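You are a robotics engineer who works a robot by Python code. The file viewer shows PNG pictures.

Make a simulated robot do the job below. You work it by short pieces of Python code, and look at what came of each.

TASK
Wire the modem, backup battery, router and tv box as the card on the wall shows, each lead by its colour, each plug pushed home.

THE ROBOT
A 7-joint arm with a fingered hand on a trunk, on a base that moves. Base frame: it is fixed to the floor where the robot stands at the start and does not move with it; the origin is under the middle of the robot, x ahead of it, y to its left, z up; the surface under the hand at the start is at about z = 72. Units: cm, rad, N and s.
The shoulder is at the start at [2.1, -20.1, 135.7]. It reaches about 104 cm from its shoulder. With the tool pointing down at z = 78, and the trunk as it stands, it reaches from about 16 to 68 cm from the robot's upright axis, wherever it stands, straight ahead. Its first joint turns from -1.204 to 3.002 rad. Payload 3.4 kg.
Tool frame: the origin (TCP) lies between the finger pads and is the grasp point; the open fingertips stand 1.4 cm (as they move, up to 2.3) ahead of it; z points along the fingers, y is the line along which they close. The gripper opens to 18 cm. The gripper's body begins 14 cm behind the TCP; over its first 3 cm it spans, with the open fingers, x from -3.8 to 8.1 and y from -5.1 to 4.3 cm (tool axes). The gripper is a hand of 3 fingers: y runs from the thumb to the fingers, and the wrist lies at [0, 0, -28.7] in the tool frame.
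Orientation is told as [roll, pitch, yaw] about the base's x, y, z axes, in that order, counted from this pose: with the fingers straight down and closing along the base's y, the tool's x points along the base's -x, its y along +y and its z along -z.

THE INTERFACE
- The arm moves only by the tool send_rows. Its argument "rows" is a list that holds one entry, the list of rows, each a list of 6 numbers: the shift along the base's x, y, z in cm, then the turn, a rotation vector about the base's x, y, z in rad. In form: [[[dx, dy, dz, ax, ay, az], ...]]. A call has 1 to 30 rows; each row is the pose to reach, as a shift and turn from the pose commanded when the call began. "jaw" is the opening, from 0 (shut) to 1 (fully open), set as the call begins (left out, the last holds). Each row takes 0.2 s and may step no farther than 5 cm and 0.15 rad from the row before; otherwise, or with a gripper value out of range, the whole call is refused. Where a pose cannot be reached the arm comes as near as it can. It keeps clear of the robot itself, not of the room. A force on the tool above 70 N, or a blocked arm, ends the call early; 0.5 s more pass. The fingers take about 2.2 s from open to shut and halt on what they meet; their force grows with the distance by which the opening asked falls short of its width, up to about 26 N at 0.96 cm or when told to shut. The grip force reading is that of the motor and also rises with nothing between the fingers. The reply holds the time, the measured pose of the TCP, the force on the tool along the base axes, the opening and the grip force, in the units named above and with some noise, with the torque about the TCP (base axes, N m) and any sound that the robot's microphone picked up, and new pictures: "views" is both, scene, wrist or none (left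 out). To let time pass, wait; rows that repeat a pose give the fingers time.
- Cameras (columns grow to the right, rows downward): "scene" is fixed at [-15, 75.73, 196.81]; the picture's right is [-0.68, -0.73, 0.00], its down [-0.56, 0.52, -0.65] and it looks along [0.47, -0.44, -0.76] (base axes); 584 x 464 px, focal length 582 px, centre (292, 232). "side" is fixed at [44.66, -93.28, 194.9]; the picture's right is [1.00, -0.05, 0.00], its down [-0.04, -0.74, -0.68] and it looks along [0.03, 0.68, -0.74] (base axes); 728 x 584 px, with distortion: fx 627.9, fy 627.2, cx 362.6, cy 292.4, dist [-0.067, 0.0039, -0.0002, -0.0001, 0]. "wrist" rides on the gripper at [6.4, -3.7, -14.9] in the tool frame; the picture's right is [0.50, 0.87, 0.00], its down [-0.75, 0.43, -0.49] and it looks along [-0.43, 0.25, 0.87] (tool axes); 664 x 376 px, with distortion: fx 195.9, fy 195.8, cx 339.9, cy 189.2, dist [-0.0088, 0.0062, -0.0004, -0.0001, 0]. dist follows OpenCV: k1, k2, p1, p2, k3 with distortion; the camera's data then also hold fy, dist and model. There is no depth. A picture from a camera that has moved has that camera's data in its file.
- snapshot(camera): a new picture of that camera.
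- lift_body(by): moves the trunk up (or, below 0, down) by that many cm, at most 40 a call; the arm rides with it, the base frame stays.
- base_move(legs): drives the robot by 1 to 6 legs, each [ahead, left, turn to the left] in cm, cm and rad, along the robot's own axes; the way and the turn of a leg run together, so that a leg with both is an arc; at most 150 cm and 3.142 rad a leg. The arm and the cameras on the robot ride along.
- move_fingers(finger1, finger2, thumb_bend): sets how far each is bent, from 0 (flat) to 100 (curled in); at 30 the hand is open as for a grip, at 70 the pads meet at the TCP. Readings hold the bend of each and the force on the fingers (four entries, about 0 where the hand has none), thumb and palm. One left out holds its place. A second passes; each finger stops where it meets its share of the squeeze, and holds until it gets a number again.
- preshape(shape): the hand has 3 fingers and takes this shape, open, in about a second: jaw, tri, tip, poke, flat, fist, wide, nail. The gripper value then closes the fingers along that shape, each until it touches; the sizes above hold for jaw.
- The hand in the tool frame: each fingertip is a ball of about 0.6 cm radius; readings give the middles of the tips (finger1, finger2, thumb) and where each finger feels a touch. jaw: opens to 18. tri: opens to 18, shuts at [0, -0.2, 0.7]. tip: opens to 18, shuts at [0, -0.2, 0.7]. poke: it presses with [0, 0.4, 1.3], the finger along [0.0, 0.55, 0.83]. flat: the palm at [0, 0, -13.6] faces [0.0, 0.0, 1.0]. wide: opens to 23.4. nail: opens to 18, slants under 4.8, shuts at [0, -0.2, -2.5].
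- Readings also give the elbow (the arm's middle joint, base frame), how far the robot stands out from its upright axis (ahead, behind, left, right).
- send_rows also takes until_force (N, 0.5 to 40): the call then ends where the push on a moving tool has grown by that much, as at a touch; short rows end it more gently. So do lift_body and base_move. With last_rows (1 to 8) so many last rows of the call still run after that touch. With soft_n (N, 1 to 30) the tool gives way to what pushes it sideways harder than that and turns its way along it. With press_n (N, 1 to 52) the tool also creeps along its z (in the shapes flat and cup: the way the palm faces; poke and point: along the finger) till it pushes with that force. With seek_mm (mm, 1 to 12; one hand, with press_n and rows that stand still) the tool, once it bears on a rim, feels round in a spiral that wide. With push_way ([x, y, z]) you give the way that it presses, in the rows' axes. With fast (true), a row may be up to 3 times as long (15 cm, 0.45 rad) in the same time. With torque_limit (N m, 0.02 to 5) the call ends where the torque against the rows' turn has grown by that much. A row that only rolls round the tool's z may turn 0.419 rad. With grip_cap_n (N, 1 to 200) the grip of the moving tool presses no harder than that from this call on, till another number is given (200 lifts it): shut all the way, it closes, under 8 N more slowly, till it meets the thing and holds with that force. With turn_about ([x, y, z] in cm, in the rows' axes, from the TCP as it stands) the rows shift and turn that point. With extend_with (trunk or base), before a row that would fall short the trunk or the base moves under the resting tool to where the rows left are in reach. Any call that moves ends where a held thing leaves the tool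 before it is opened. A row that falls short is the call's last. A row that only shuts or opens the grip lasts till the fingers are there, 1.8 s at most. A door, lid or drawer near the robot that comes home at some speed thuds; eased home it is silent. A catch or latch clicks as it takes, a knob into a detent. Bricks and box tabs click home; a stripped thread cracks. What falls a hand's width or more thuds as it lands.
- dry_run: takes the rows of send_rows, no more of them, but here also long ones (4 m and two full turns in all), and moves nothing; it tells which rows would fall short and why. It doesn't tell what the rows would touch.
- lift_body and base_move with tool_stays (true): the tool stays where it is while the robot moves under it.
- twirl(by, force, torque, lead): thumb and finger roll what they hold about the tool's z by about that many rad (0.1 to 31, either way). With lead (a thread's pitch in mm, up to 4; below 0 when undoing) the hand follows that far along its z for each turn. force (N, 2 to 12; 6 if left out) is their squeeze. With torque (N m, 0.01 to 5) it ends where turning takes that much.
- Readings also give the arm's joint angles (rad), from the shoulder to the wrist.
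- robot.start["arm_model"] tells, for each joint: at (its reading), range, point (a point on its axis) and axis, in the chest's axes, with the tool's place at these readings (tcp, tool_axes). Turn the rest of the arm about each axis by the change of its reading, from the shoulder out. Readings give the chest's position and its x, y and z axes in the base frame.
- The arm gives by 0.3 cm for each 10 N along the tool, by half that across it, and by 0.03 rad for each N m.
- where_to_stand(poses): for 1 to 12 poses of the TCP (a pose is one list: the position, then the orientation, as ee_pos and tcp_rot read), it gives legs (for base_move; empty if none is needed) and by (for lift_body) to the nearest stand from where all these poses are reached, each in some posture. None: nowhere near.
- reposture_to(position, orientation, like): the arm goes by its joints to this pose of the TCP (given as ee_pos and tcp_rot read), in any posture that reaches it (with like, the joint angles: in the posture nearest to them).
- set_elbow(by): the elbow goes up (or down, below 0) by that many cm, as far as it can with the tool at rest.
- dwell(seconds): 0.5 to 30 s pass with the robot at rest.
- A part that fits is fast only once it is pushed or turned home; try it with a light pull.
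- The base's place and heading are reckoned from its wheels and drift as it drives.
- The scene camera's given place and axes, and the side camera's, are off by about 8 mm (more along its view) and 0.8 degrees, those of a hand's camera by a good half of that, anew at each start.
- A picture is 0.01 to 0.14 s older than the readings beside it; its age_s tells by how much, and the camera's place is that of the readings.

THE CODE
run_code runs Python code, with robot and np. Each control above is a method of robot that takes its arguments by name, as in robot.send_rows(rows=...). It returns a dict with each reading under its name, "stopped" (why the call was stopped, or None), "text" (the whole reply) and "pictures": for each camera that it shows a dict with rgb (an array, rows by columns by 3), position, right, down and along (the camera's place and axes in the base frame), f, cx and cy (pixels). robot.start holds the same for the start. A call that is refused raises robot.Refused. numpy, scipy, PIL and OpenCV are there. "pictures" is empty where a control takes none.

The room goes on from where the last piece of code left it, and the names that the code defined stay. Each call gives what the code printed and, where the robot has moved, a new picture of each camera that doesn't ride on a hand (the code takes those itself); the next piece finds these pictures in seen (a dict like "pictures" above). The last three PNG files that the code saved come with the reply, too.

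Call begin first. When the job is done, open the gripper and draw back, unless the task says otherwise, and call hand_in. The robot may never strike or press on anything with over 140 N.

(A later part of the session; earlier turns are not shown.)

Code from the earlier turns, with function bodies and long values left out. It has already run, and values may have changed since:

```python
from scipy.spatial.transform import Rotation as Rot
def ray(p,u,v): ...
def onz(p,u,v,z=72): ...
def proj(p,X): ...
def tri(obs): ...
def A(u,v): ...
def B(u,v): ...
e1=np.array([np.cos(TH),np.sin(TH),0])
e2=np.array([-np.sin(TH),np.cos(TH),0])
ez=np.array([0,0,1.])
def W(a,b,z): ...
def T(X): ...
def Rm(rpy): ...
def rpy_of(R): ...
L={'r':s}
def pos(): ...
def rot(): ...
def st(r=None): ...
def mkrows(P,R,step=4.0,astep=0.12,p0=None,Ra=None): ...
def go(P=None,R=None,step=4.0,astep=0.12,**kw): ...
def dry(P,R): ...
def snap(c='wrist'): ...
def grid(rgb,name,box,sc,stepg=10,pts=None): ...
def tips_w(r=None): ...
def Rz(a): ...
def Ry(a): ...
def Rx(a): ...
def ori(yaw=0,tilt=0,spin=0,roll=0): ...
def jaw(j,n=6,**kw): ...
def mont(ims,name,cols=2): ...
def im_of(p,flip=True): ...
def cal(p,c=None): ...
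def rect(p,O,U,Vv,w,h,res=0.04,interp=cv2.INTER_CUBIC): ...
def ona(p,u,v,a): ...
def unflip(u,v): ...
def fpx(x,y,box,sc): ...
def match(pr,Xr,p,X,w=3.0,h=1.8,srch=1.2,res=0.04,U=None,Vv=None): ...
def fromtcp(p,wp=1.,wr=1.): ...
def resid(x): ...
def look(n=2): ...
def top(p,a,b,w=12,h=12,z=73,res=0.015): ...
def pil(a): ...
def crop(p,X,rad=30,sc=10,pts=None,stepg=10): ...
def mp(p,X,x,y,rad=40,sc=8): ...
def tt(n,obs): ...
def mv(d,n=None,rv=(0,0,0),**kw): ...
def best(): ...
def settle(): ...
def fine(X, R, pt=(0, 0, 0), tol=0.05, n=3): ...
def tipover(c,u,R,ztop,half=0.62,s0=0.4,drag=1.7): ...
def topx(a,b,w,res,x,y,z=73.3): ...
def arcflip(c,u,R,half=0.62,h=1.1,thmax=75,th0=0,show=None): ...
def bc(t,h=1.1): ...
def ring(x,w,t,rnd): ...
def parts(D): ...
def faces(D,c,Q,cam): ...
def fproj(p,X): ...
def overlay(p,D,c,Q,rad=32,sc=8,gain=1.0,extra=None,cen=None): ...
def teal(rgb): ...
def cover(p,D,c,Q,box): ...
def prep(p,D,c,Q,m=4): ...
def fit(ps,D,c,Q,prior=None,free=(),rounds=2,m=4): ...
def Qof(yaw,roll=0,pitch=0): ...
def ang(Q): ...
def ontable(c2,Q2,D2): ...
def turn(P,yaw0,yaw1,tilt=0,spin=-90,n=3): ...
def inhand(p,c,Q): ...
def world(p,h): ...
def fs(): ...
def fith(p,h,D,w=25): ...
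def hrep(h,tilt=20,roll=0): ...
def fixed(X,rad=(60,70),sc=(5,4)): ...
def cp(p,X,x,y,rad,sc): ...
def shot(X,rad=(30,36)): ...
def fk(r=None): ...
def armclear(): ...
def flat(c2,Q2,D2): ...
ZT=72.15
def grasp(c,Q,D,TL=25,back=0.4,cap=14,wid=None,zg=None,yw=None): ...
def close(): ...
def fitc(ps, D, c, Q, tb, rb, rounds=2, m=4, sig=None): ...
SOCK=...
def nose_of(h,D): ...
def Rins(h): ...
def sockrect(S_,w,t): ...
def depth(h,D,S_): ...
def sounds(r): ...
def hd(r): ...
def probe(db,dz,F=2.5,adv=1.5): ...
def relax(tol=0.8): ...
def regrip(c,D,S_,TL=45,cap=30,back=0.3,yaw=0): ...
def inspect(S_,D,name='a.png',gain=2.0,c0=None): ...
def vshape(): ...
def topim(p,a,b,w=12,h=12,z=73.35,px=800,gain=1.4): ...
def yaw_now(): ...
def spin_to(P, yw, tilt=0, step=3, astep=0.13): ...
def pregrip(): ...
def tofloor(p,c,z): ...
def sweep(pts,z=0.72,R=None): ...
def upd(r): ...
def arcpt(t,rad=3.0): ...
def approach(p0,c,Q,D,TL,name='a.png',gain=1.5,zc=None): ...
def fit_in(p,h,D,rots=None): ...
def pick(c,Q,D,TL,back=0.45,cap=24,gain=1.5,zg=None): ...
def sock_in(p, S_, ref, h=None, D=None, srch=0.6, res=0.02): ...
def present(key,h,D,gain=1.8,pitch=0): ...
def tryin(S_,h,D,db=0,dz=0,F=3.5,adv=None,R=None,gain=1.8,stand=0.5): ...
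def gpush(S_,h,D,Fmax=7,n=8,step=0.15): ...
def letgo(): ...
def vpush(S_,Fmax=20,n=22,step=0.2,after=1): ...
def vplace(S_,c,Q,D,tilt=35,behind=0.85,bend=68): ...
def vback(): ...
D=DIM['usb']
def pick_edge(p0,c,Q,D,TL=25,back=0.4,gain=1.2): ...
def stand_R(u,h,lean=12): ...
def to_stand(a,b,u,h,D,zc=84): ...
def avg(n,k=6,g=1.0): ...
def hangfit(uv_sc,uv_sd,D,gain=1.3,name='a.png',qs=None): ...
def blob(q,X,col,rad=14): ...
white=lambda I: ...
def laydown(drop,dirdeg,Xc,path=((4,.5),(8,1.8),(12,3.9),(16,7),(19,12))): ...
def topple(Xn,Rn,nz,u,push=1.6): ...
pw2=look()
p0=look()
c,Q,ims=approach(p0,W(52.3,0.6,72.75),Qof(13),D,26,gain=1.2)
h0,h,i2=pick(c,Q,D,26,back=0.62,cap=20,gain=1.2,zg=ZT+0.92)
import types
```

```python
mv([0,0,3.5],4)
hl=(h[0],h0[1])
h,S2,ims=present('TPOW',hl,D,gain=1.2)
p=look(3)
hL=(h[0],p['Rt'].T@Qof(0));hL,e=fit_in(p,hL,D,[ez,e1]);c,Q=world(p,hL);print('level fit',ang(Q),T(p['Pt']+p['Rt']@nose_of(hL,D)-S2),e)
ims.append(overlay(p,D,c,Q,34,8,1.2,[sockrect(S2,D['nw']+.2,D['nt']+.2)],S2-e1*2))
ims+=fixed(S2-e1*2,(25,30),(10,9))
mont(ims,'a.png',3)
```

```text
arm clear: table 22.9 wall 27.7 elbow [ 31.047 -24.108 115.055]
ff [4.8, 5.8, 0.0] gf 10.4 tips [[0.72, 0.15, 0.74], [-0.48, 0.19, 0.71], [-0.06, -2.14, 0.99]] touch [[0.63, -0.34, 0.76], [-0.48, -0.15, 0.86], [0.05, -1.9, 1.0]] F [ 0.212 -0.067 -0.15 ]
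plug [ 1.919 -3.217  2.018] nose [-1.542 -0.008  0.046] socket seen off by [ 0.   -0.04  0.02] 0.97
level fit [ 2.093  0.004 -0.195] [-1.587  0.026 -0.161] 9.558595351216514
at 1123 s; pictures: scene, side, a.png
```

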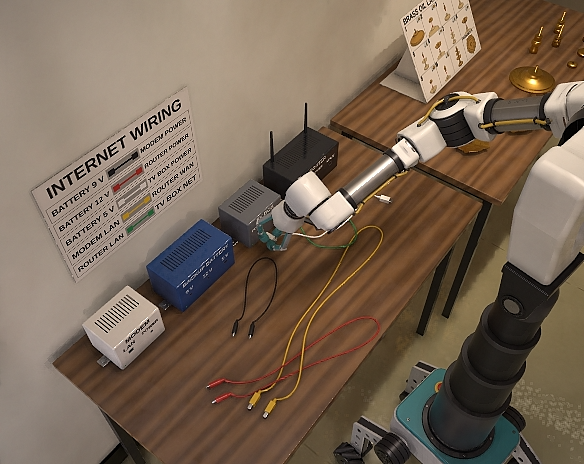

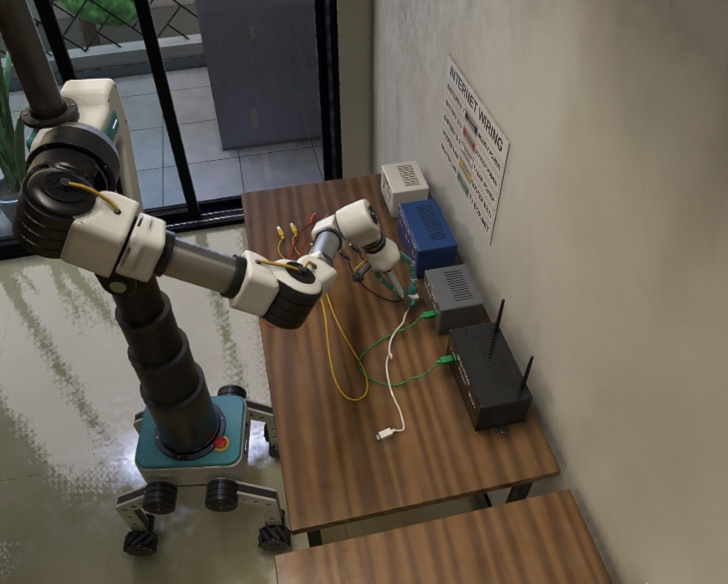

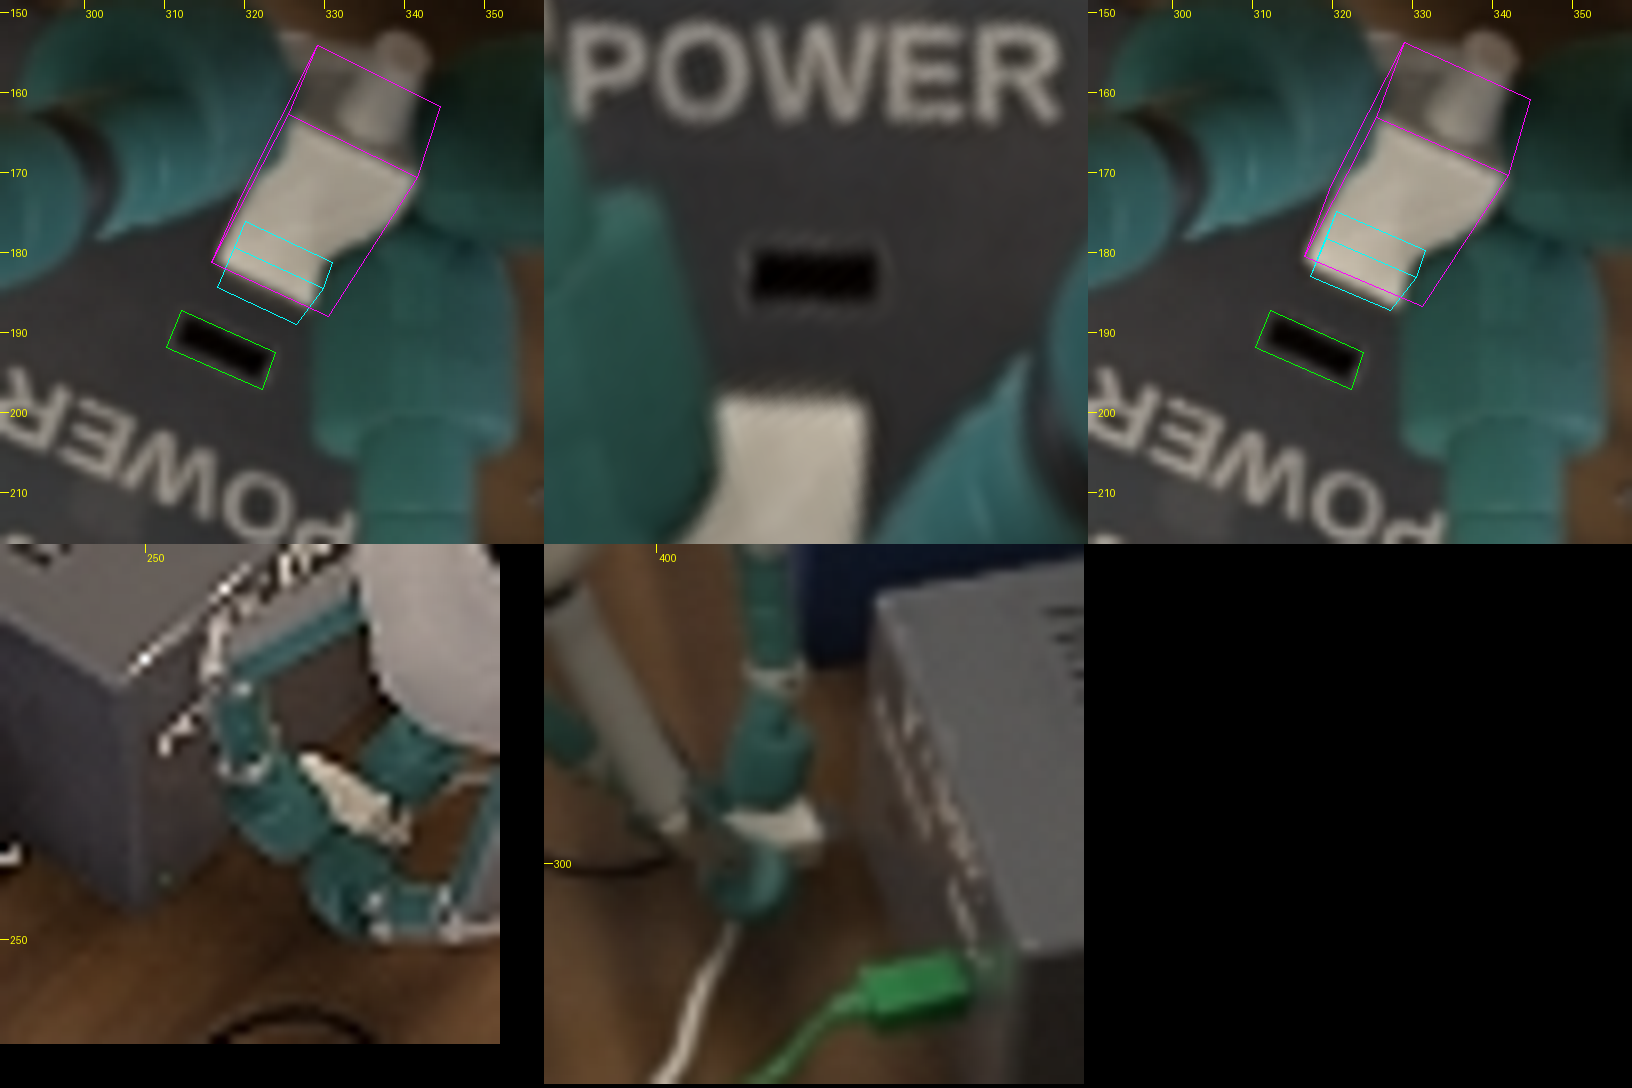

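```python
hm=((h[0]+hL[0])/2,Rot.from_matrix(np.array([h[1],hL[1]])).mean().as_matrix())
R=Qof(0)@hm[1].T
d,im=tryin(S2,hm,D,R=R,gain=1.3)
p=look(2);c,Q=world(p,hm)
mont([im,overlay(p,D,c,Q,34,8,1.2,[sockrect(S2,D['nw']+.2,D['nt']+.2)],S2-e1*2)],'a.png')
```

```text
(0, 0) stopped nose [ 0.254 -0.053 -0.066] F [-1.107 -0.296 -0.05 ] [4.7, 5.8]
at 1131 s; pictures: scene, side, a.png
```

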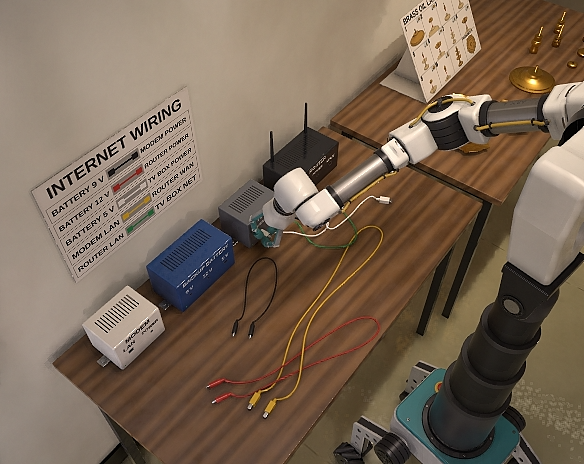

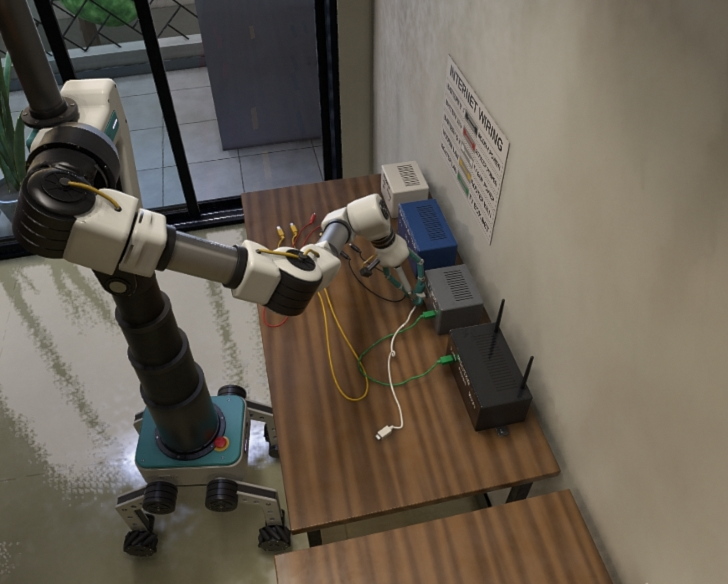

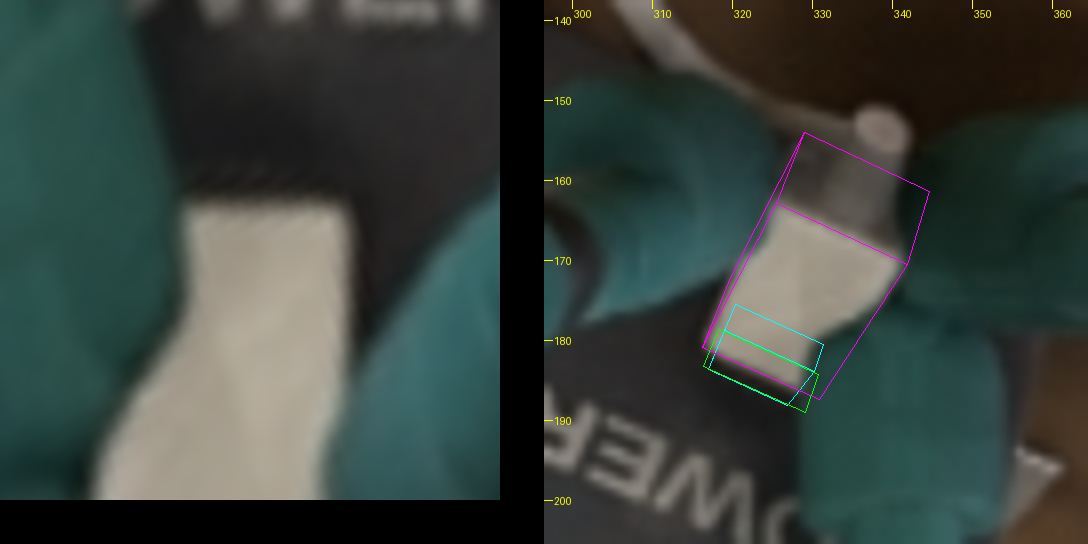

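```python
gpush(S2,hm,D,Fmax=6,n=7,step=0.13)
print(L['heard'])
p=look(2);c,Q=world(p,hm)
mont([overlay(p,D,c,Q,34,8,1.2,[sockrect(S2,D['nw']+.2,D['nt']+.2)],S2-e1*2)]+fixed(S2-e1*2,(25,30),(10,9)),'a.png',3)
```

```text
nose [ 0.271 -0.042 -0.079] F [-2.826 -0.618  0.13 ] ff [4.8, 5.6] touch2 [-0.34, -0.29, 0.95]
nose [ 0.27   0.    -0.115] F [-3.872 -0.559  0.26 ] ff [4.8, 5.9] touch2 [-0.39, -0.32, 0.93]
nose [ 0.51  -0.084 -0.109] F [-3.625  0.575  0.42 ] ff [4.0, 2.8] touch2 [-0.3, 0.07, 0.77]
nose [ 0.508 -0.033 -0.349] F [-4.079 -1.173 -0.2  ] ff [5.0, 3.5] touch2 [-0.31, -0.06, 0.74]
nose [ 0.543 -0.057 -0.313] F [-5.063 -1.226 -0.11 ] ff [4.9, 3.6] touch2 [-0.33, -0.05, 0.72]
nose [ 0.679 -0.152 -0.283] F [-6.031 -1.018 -0.31 ] ff [4.8, 4.1] touch2 [-0.27, -0.28, 0.66]
None
at 1140 s; pictures: scene, side, a.png
```

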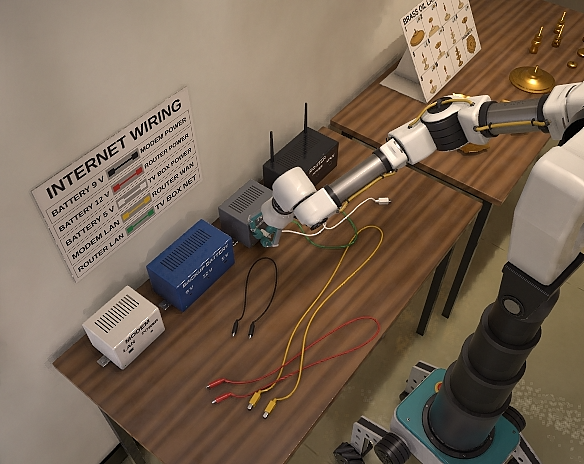

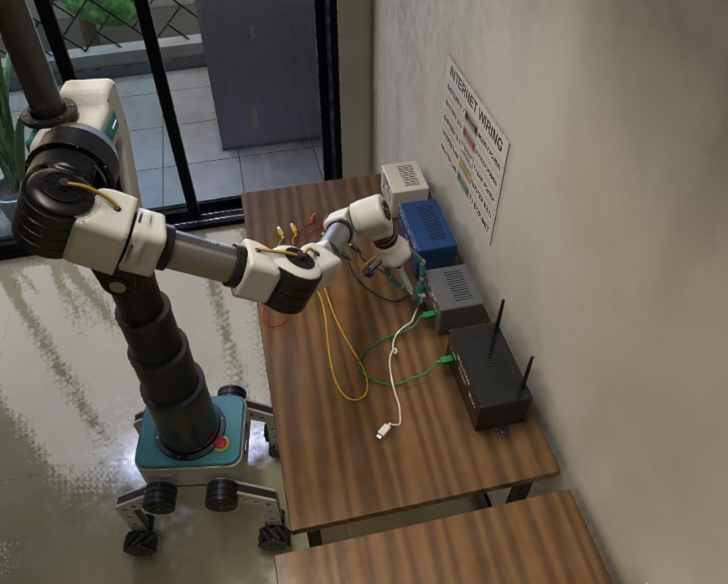

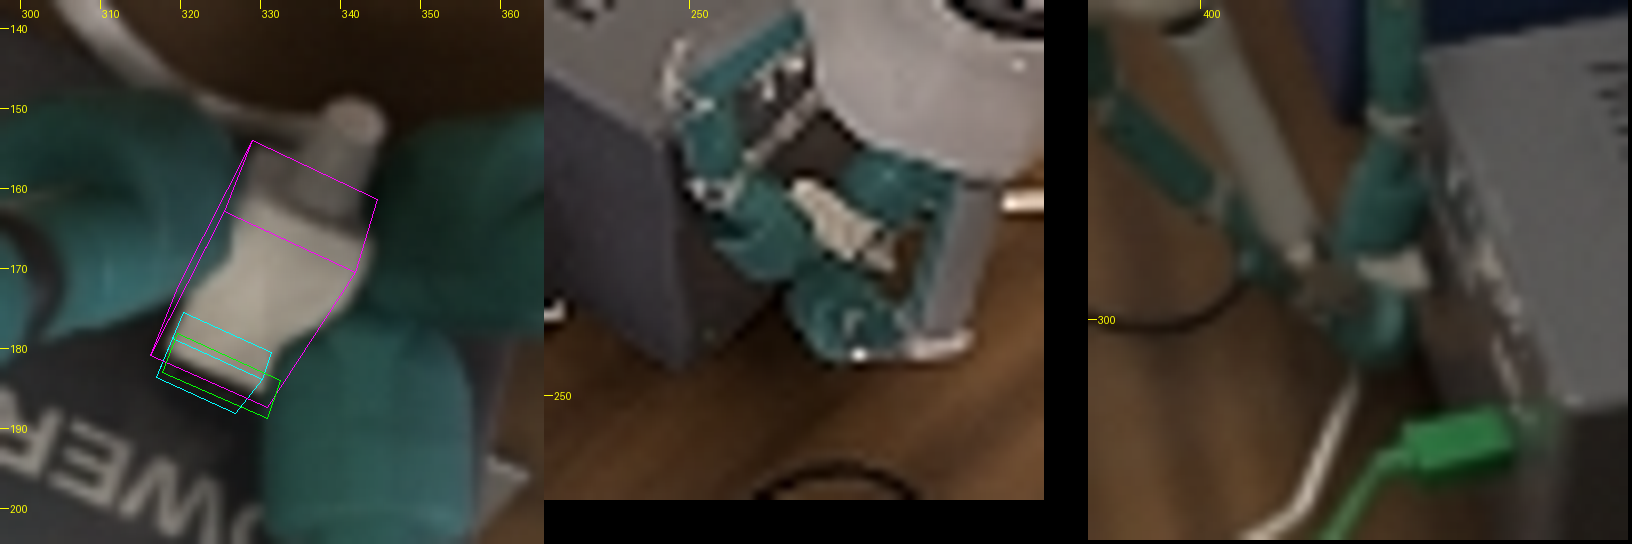

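```python
relax(0.9)
p=look(3);h2,e=fit_in(p,hm,D);c,Q=world(p,h2);print('plug',ang(Q),'nose',T(p['Pt']+p['Rt']@nose_of(h2,D)-S2),e);hrep(h2,26);hrep(hm,26)
for dv,nm in((e2,'b'),(ez,'z')):
    for s in (1,-1,-1,1):
        mv(dv*0.15*s,2);r=upd(robot.dwell(seconds=0.7));print(nm,s,np.round(T(r['mean force']),2),r['finger forces'][:2])
p=look(3);h3,e=fit_in(p,h2,D);c,Q=world(p,h3);print('plug',ang(Q),'nose',T(p['Pt']+p['Rt']@nose_of(h3,D)-S2),e)
mont([overlay(p,D,c,Q,34,8,1.5,[sockrect(S2,D['nw']+.2,D['nt']+.2)],S2-e1*2),crop(dict(p,rgb=p['rgb']*2.5),S2-e1*1,25,12)],'a.png',2)
```

```text
relaxed [-0.289  0.09  -0.37 ]
plug [ 2.48  -3.719  1.354] nose [ 0.487  0.074 -0.106] 8.278152995536677
in hand c [-0.402 -0.886  1.505] yaw,pitch,roll [ 7.348 -5.835  2.303]
in hand c [-0.541 -1.04   1.474] yaw,pitch,roll [ 4.919 -2.006  0.858]
b 1 [ 0.61 -0.95 -0.3 ] [5.0, 3.5]
b -1 [ 1.56 -0.35 -0.24] [4.9, 3.8]
b -1 [ 1.27  0.91 -0.88] [5.1, 4.4]
b 1 [ 0.91  0.21 -0.29] [5.0, 3.7]
z 1 [ 0.06 -0.17 -1.07] [5.1, 3.6]
z -1 [-0.74 -0.16 -0.28] [5.1, 3.9]
z -1 [-0.19 -0.31 -0.15] [4.9, 3.6]
z 1 [-1.82 -0.77 -0.6 ] [4.9, 3.5]
plug [ 1.976 -3.135  0.283] nose [ 0.432  0.066 -0.194] 8.135026205924708
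at 1157 s; pictures: scene, side, a.png
```

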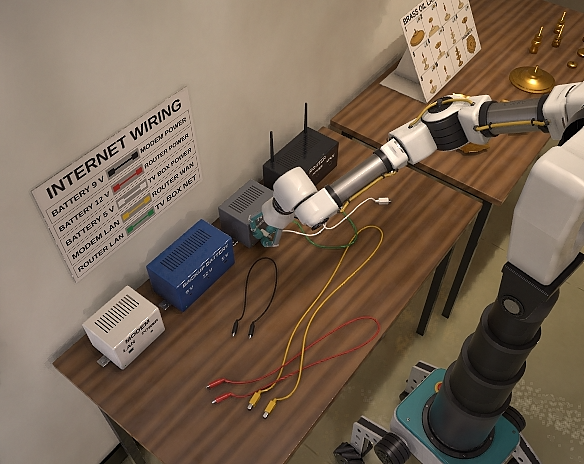

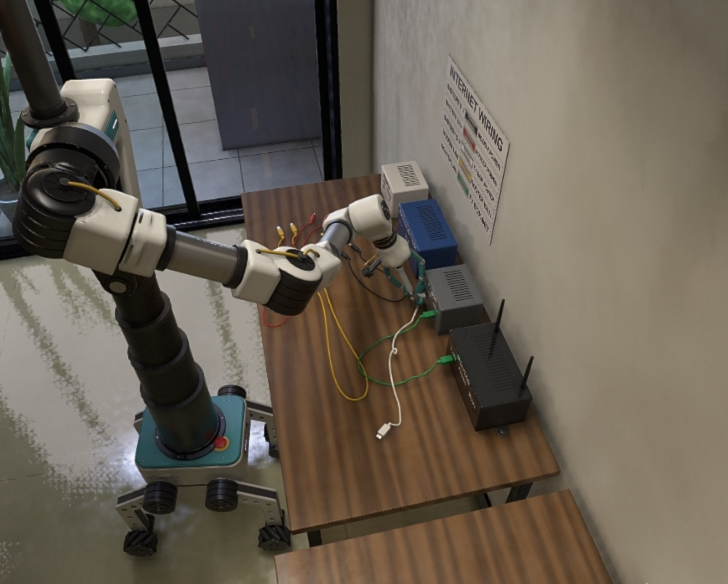

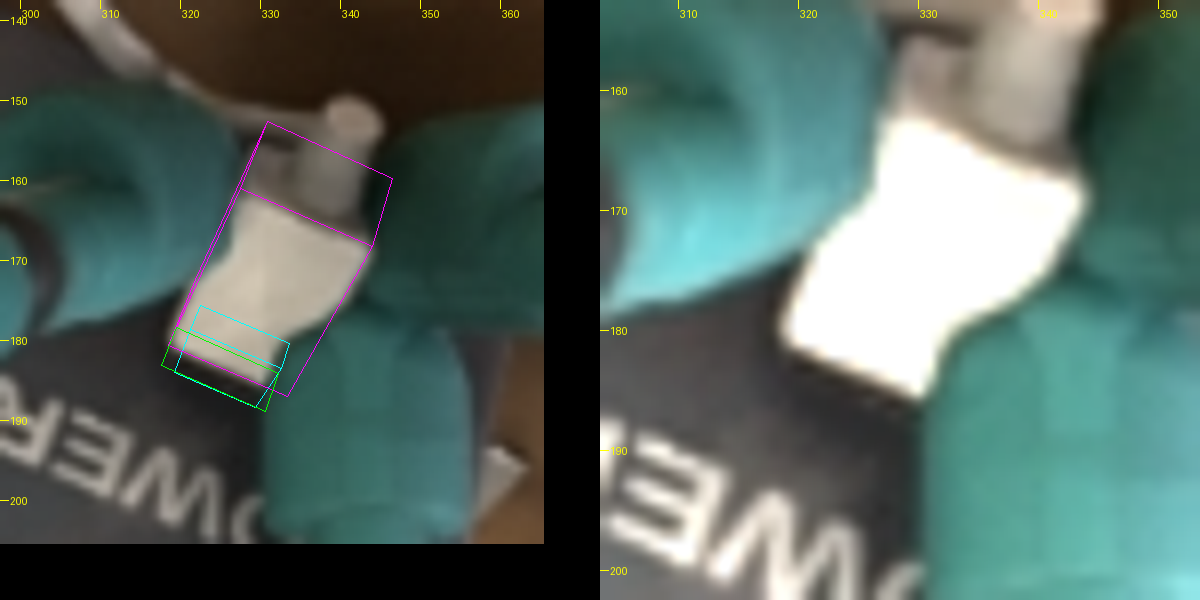

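```python
gpush(S2,h3,D,Fmax=4.5,n=4,step=0.1)
letgo()
upd(robot.move_fingers(finger1=50,finger2=50,thumb_bend=50))
c,Q,p1,p2=inspect(SOCK['TPOW'],D,gain=1.2)
```

```text
nose [ 0.433  0.072 -0.194] F [-2.219 -1.332 -0.26 ] ff [4.9, 3.4] touch2 [-0.24, -0.09, 0.69]
nose [ 0.458 -0.007 -0.133] F [-3.892 -1.205  0.13 ] ff [4.9, 3.9] touch2 [-0.17, -0.13, 0.76]
nose [ 0.523 -0.046 -0.159] F [-4.978 -0.5    0.33 ] ff [4.7, 4.1] touch2 [-0.27, -0.09, 0.74]
relaxed [0.465 0.163 0.19 ]
ff [0.0, 0.0, 0.0] gf 0.1 tips [[1.02, 0.39, 0.81], [-0.49, 0.4, 0.69], [0.01, -3.15, 0.74]] touch None F [-0.12   0.366  0.19 ]
[-1.996 -0.275 -0.336] [ 9.24  -5.891  2.836] 11.925057636628214 gap 0.65
at 1177 s; pictures: scene, side, a.png
```

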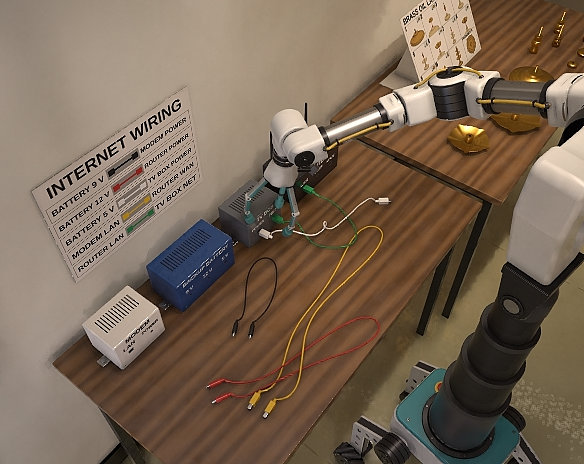

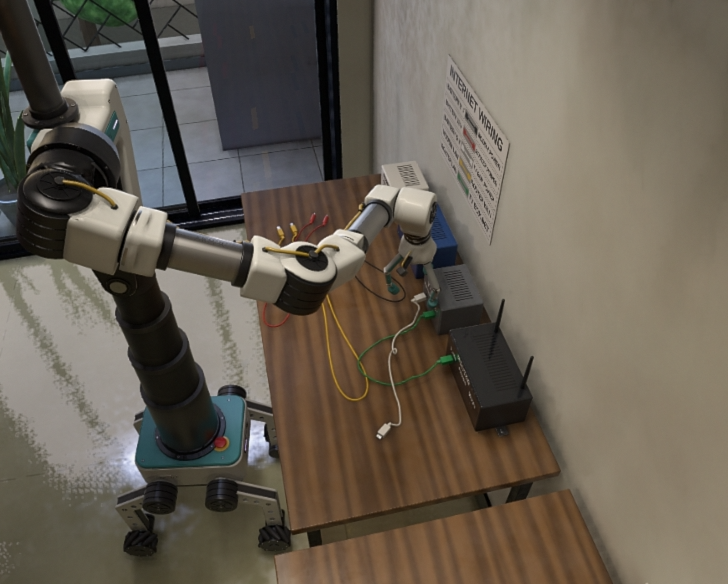

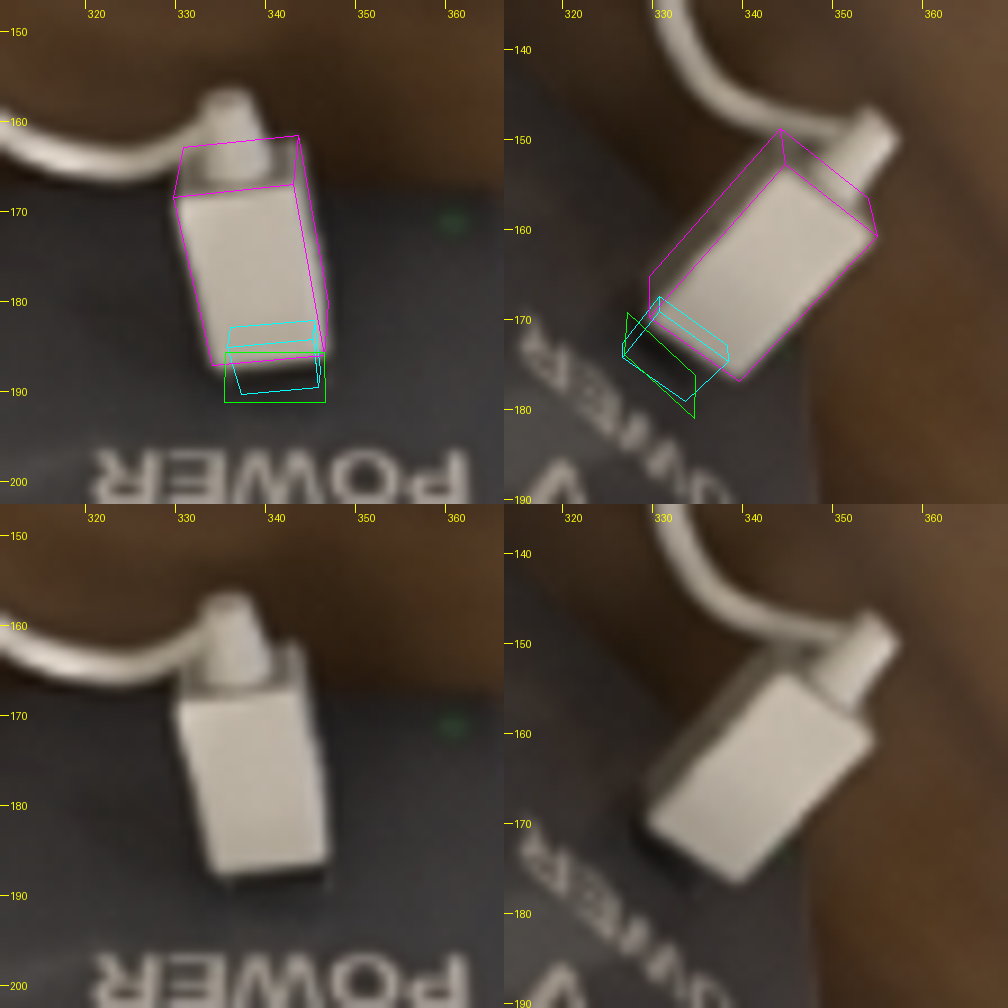

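```python
S_=SOCK['TPOW']
p=vplace(S_,c,Q,D)
c2,Q2,e=fitc([p],D,c,Q,[e1,e2],[ez]);print(T(c2-S_),ang(Q2),e)
mont([overlay(p,D,c2,Q2,34,8,1.2,[sockrect(S_,1.4,.65)],S_-e1*2)]+fixed(S_-e1*2,(25,30),(10,9)),'a.png',3)
```

```text
[[0.97, 0.55, 0.7], [-0.94, 0.54, 0.71], [0.04, -2.86, -2.57]]
None [ 0.007  0.049 -0.058]
ff [0.2, 0.2, 0.0] gf 0.1 tips [[0.93, 0.58, 0.73], [-0.99, 0.46, 0.67], [0.04, -2.86, -2.57]] touch None F [0.187 0.14  0.09 ]
arm clear: table 18.7 wall 31.9 elbow [ 22.823 -24.853 106.104]
[-1.975 -0.465 -0.336] [10.362 -5.891  2.836] 10.42062283823373
at 1199 s; pictures: scene, side, a.png
```

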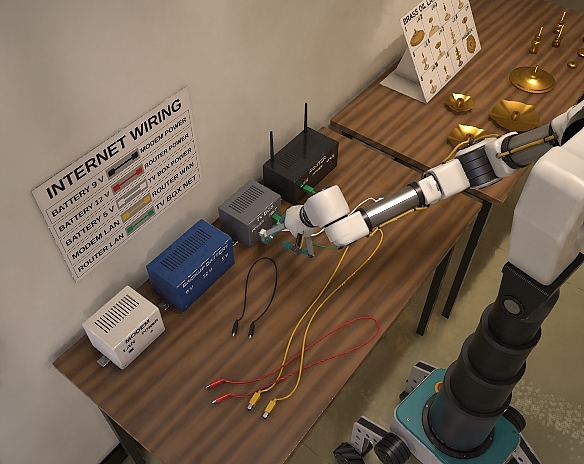

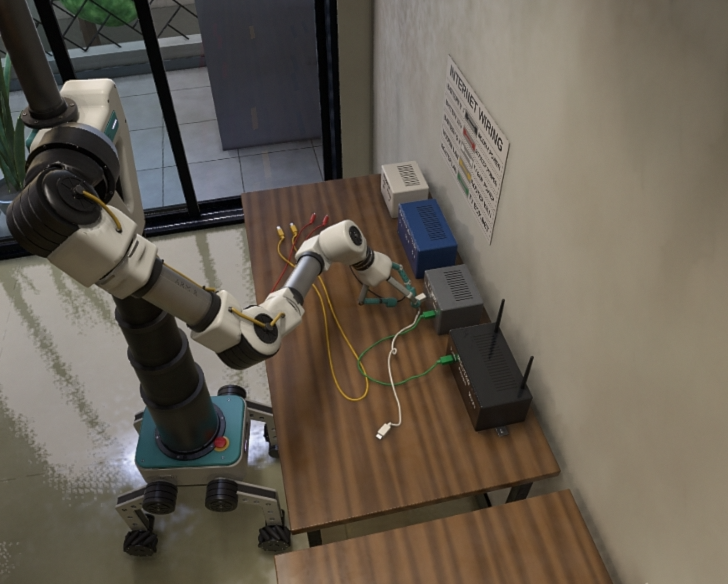

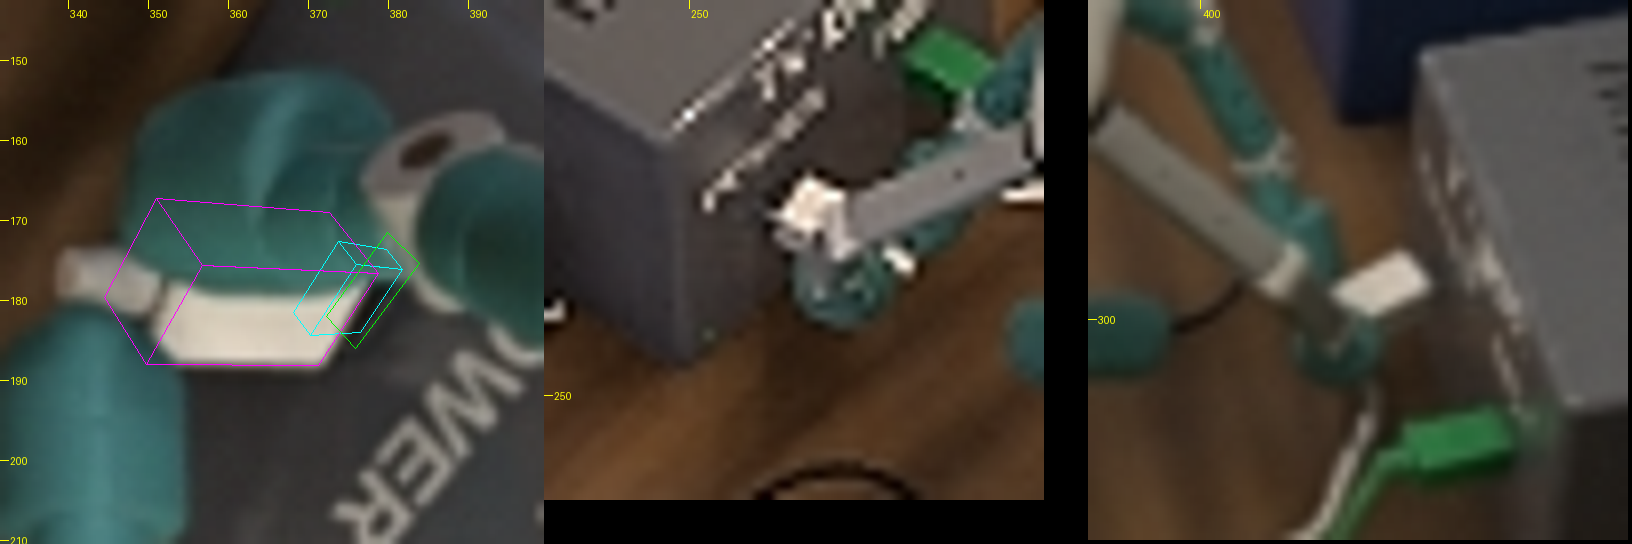

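```python
def tipsrel(S_):
    P,Rt=best();return T(P+Rt@np.mean(L['r']['fingertips'][:2],0)-S_)
t=tipsrel(S_);print(t)
for k in range(4):
    mv(e1*0.07+e2*(-t[1]-0.1)/4+ez*(-t[2]-0.05)/4,2);r=upd(robot.dwell(seconds=0.5));print(np.round(tipsrel(S_),2),np.round(T(r['mean force']),1),r['finger forces'][:2])
p=look(2)
c2,Q2,e=fitc([p],D,c+e2*.2,Qof(4),[e1,e2],[ez]);print(T(c2-S_),ang(Q2),e)
mont([overlay(p,D,c2,Q2,34,8,1.2,[sockrect(S_,1.4,.65)],S_-e1*2)]+fixed(S_-e1*2,(25,30),(10,9)),'a.png',3)
```

```text
[-4.081 -0.606 -0.12 ]
[-4.09 -0.41 -0.12] [-0.3 -0.6  0.2] [0.2, 0.6]
[-4.   -0.42 -0.15] [-0.7 -0.1  0.3] [0.6, 0.2]
[-4.17 -0.25  0.04] [-2.3 -0.6  0. ] [0.6, 2.2]
[-4.08  0.02  0.05] [-3.2 -0.8 -0.1] [0.7, 3.2]
[-1.94  -0.193 -0.336] [0.903 0.    0.   ] 10.954655785045883
at 1205 s; pictures: scene, side, a.png
```

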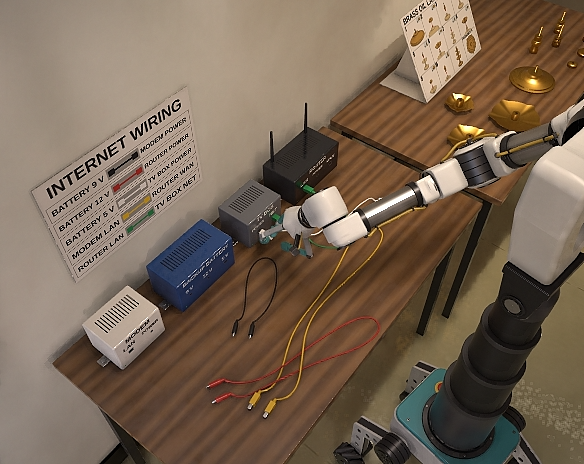

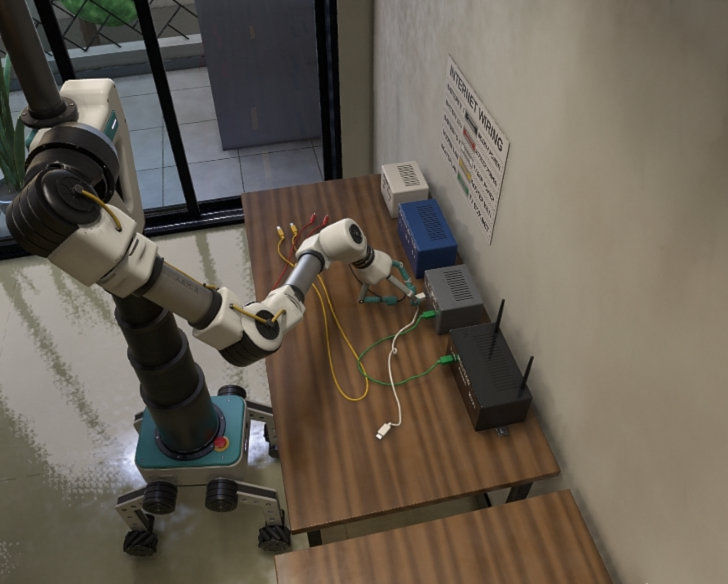

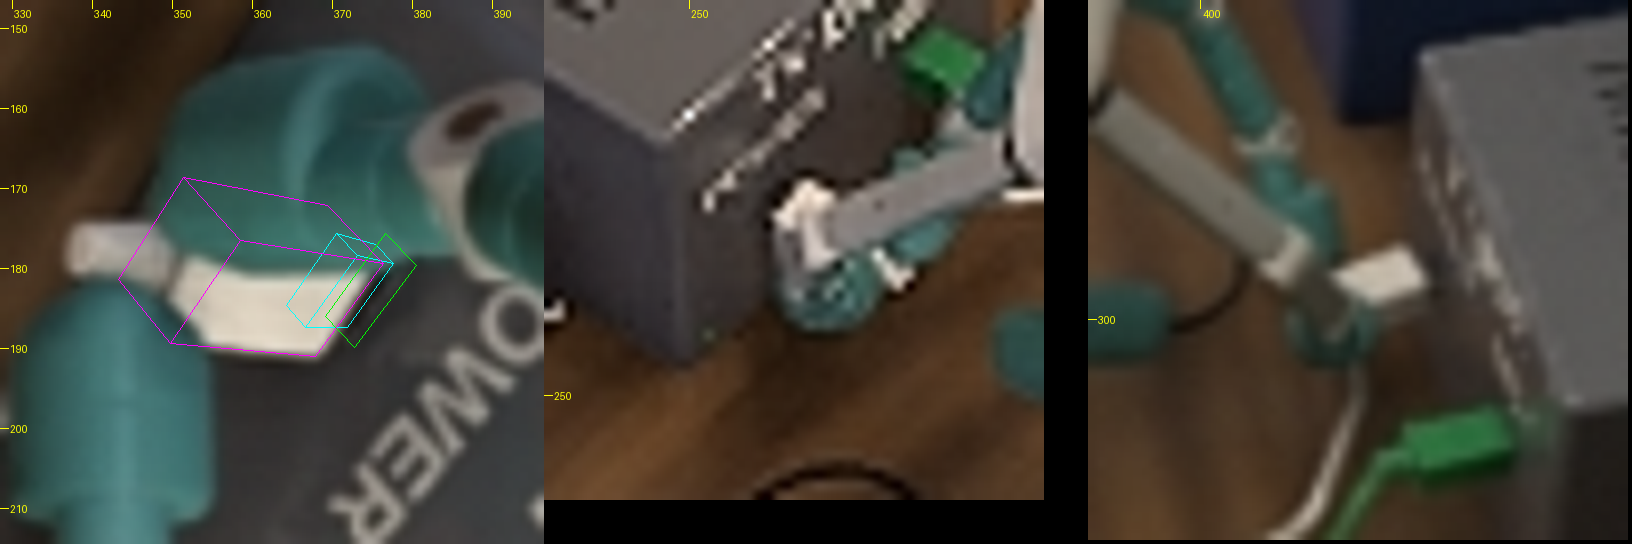

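```python
vpush(S_,Fmax=16,step=0.15);print(L['heard'])
p=look(2)
c2,Q2,e=fitc([p],D,c2,Q2,[e1,e2],[ez]);print(T(c2-S_),ang(Q2),e)
mont([overlay(p,D,c2,Q2,34,8,1.2,[sockrect(S_,1.4,.65)],S_-e1*2)]+fixed(S_-e1*2,(25,30),(10,9)),'a.png',3)
```

```text
tips [-4.02 -0.07 -0.23] F [-6.7 -1.3 -0.1] ff [2.6, 7.7] x 0.8 -0.91
tips [-3.62  0.08 -0.02] F [-6.5 -1.6  0.1] ff [0.1, 5.7] x 1.22 -0.91
tips [-3.6  -0.47 -0.05] F [-8.2 -2.6 -0.1] ff [0.0, 9.0] x 0.89 -1.39
tips [-3.65 -0.47 -0.03] F [-9.2 -3.2  0. ] ff [0.0, 10.8] x 0.89 -1.33
tips [-3.49 -0.42 -0.03] F [-10.2  -3.    1.7] ff [0.0, 11.3] x 0.89 -1.26
tips [-3.53 -0.55 -0.1 ] F [-10.4  -3.1   0.9] ff [0.0, 11.2] x 0.89 -1.28
tips [-3.42 -0.62  0.06] F [-9.6 -2.6  0.6] ff [0.1, 10.4] x 0.89 -1.35
tips [-3.39 -0.63 -0.03] F [-11.1  -2.3   1.4] ff [0.3, 10.8] x 0.89 -1.13
tips [-3.3  -0.62 -0.04] F [-10.5  -2.3   2.8] ff [1.0, 10.7] x 0.92 -1.28
tips [-3.15 -0.63  0.03] F [-9.5 -1.4  1.5] ff [1.1, 10.6] x 0.92 -1.28
tips [-3.11 -0.56  0.09] F [-11.2  -1.3   2.5] ff [1.6, 11.4] x 0.9 -1.17
tips [-3.19 -0.63 -0.01] F [-11.7  -0.8   2.2] ff [1.9, 11.9] x 0.97 -1.19
tips [-2.98 -0.56  0.11] F [-12.6  -0.9   1.6] ff [2.2, 11.9] x 1.07 -1.13
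tips [-2.7  -0.55  0.31] F [-13.    0.7   1.4] ff [4.7, 12.1] x 1.14 -1.29
tips [-2.7  -0.58  0.21] F [-15.1   0.    2.4] ff [5.1, 13.2] x 1.14 -1.34
tips [-2.66 -0.45  0.42] F [-17.1   0.7   1.7] ff [5.5, 14.3] x 1.14 -1.28
None
[-1.797 -0.713 -0.336] [11.381  0.     0.   ] 13.226771011834316
at 1225 s; pictures: scene, side, a.png
```

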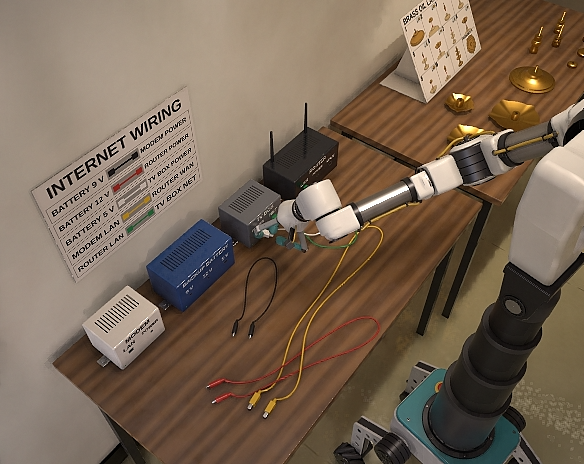

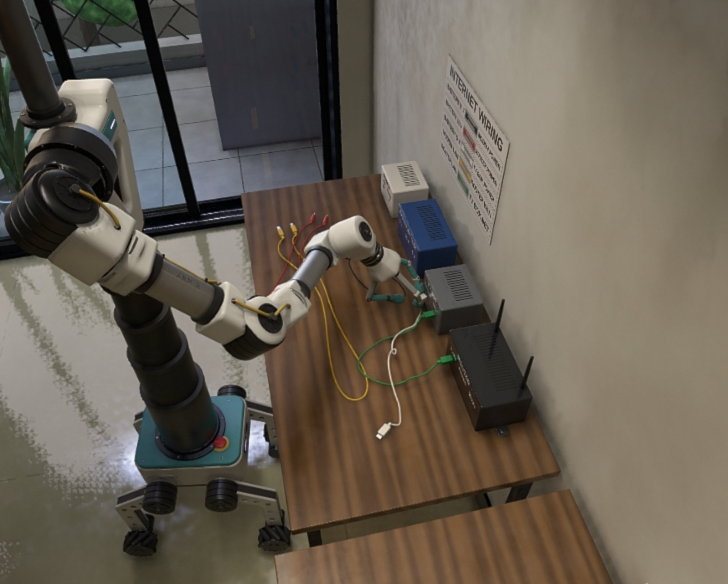

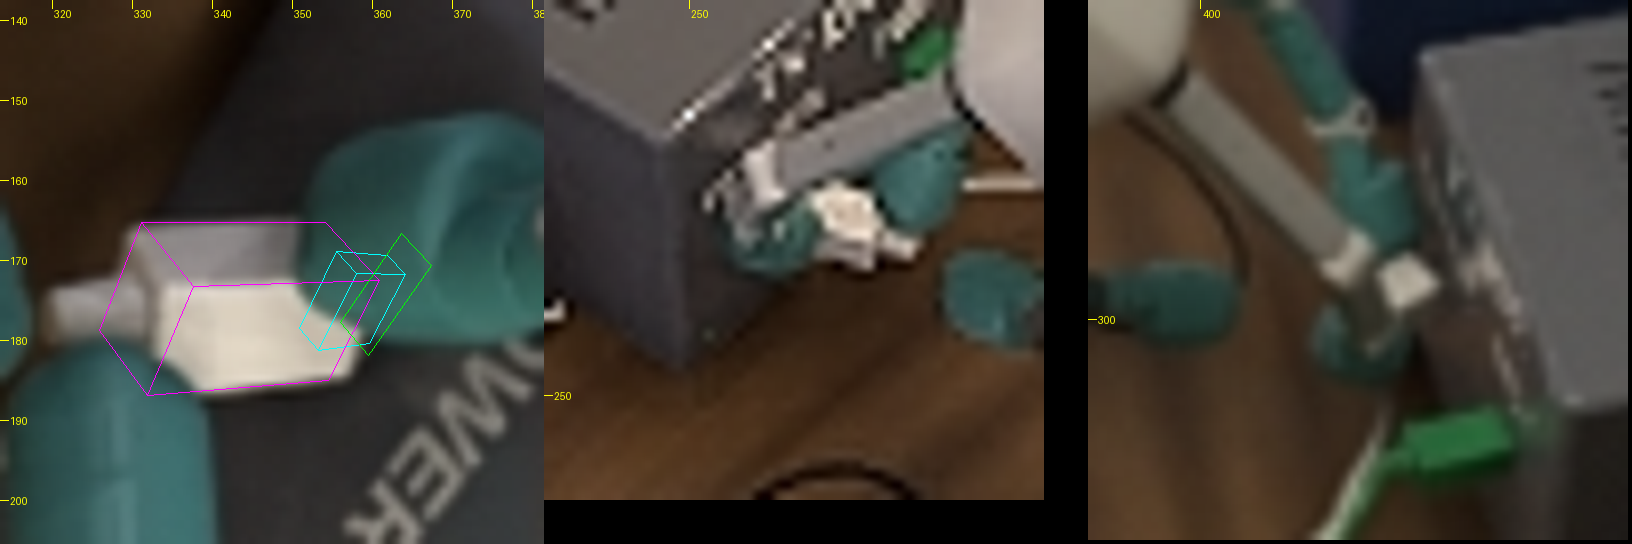

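```python
fs()
mv(-e1*0.8,5);settle();fs();mv(-e1*0.8,5);settle();fs();print(tipsrel(S_));mv(-e1*0.8,5);settle();fs();print(tipsrel(S_))
p=look(2)
mont([crop(p,S_-e1*2,34,8)]+fixed(S_-e1*2,(25,30),(10,9)),'a.png',3)
```

```text
ff [5.5, 14.4, 0.1] gf 10.0 tips [[1.14, 0.87, 0.8], [-1.28, -0.82, 0.11], [0.04, -2.86, -2.57]] touch [[0.82, 1.13, 1.42], [-1.22, -0.54, 0.61], None] F [-16.336  -0.395   1.63 ]
ff [3.0, 8.5, 0.0] gf 5.7 tips [[1.16, 1.32, 0.81], [-1.26, -0.34, 0.16], [0.04, -2.86, -2.57]] touch [[0.8, 1.56, 1.49], [-1.09, -0.19, 0.98], None] F [-7.605  0.563  0.14 ]
** EXTRA {'stopped in row 5': 'the held thing left the tool; the commanded pose is now the measured one'}
ff [0.2, 3.6, 0.0] gf 1.7 tips [[1.02, 0.61, 0.72], [-1.22, 0.19, 0.41], [0.04, -2.86, -2.57]] touch [None, [-0.89, 0.3, 1.07], None] F [-2.946 -0.486  0.15 ]
[-3.334 -0.714  0.599]
ff [0.1, 6.9, 0.1] gf 3.5 tips [[0.94, 0.55, 0.77], [-1.18, 1.21, 0.61], [0.04, -2.86, -2.57]] touch [None, [-0.91, 1.55, 1.17], None] F [-5.351 -1.836 -0.02 ]
[-3.827 -0.722  0.609]
at 1233 s; pictures: scene, side, a.png
```

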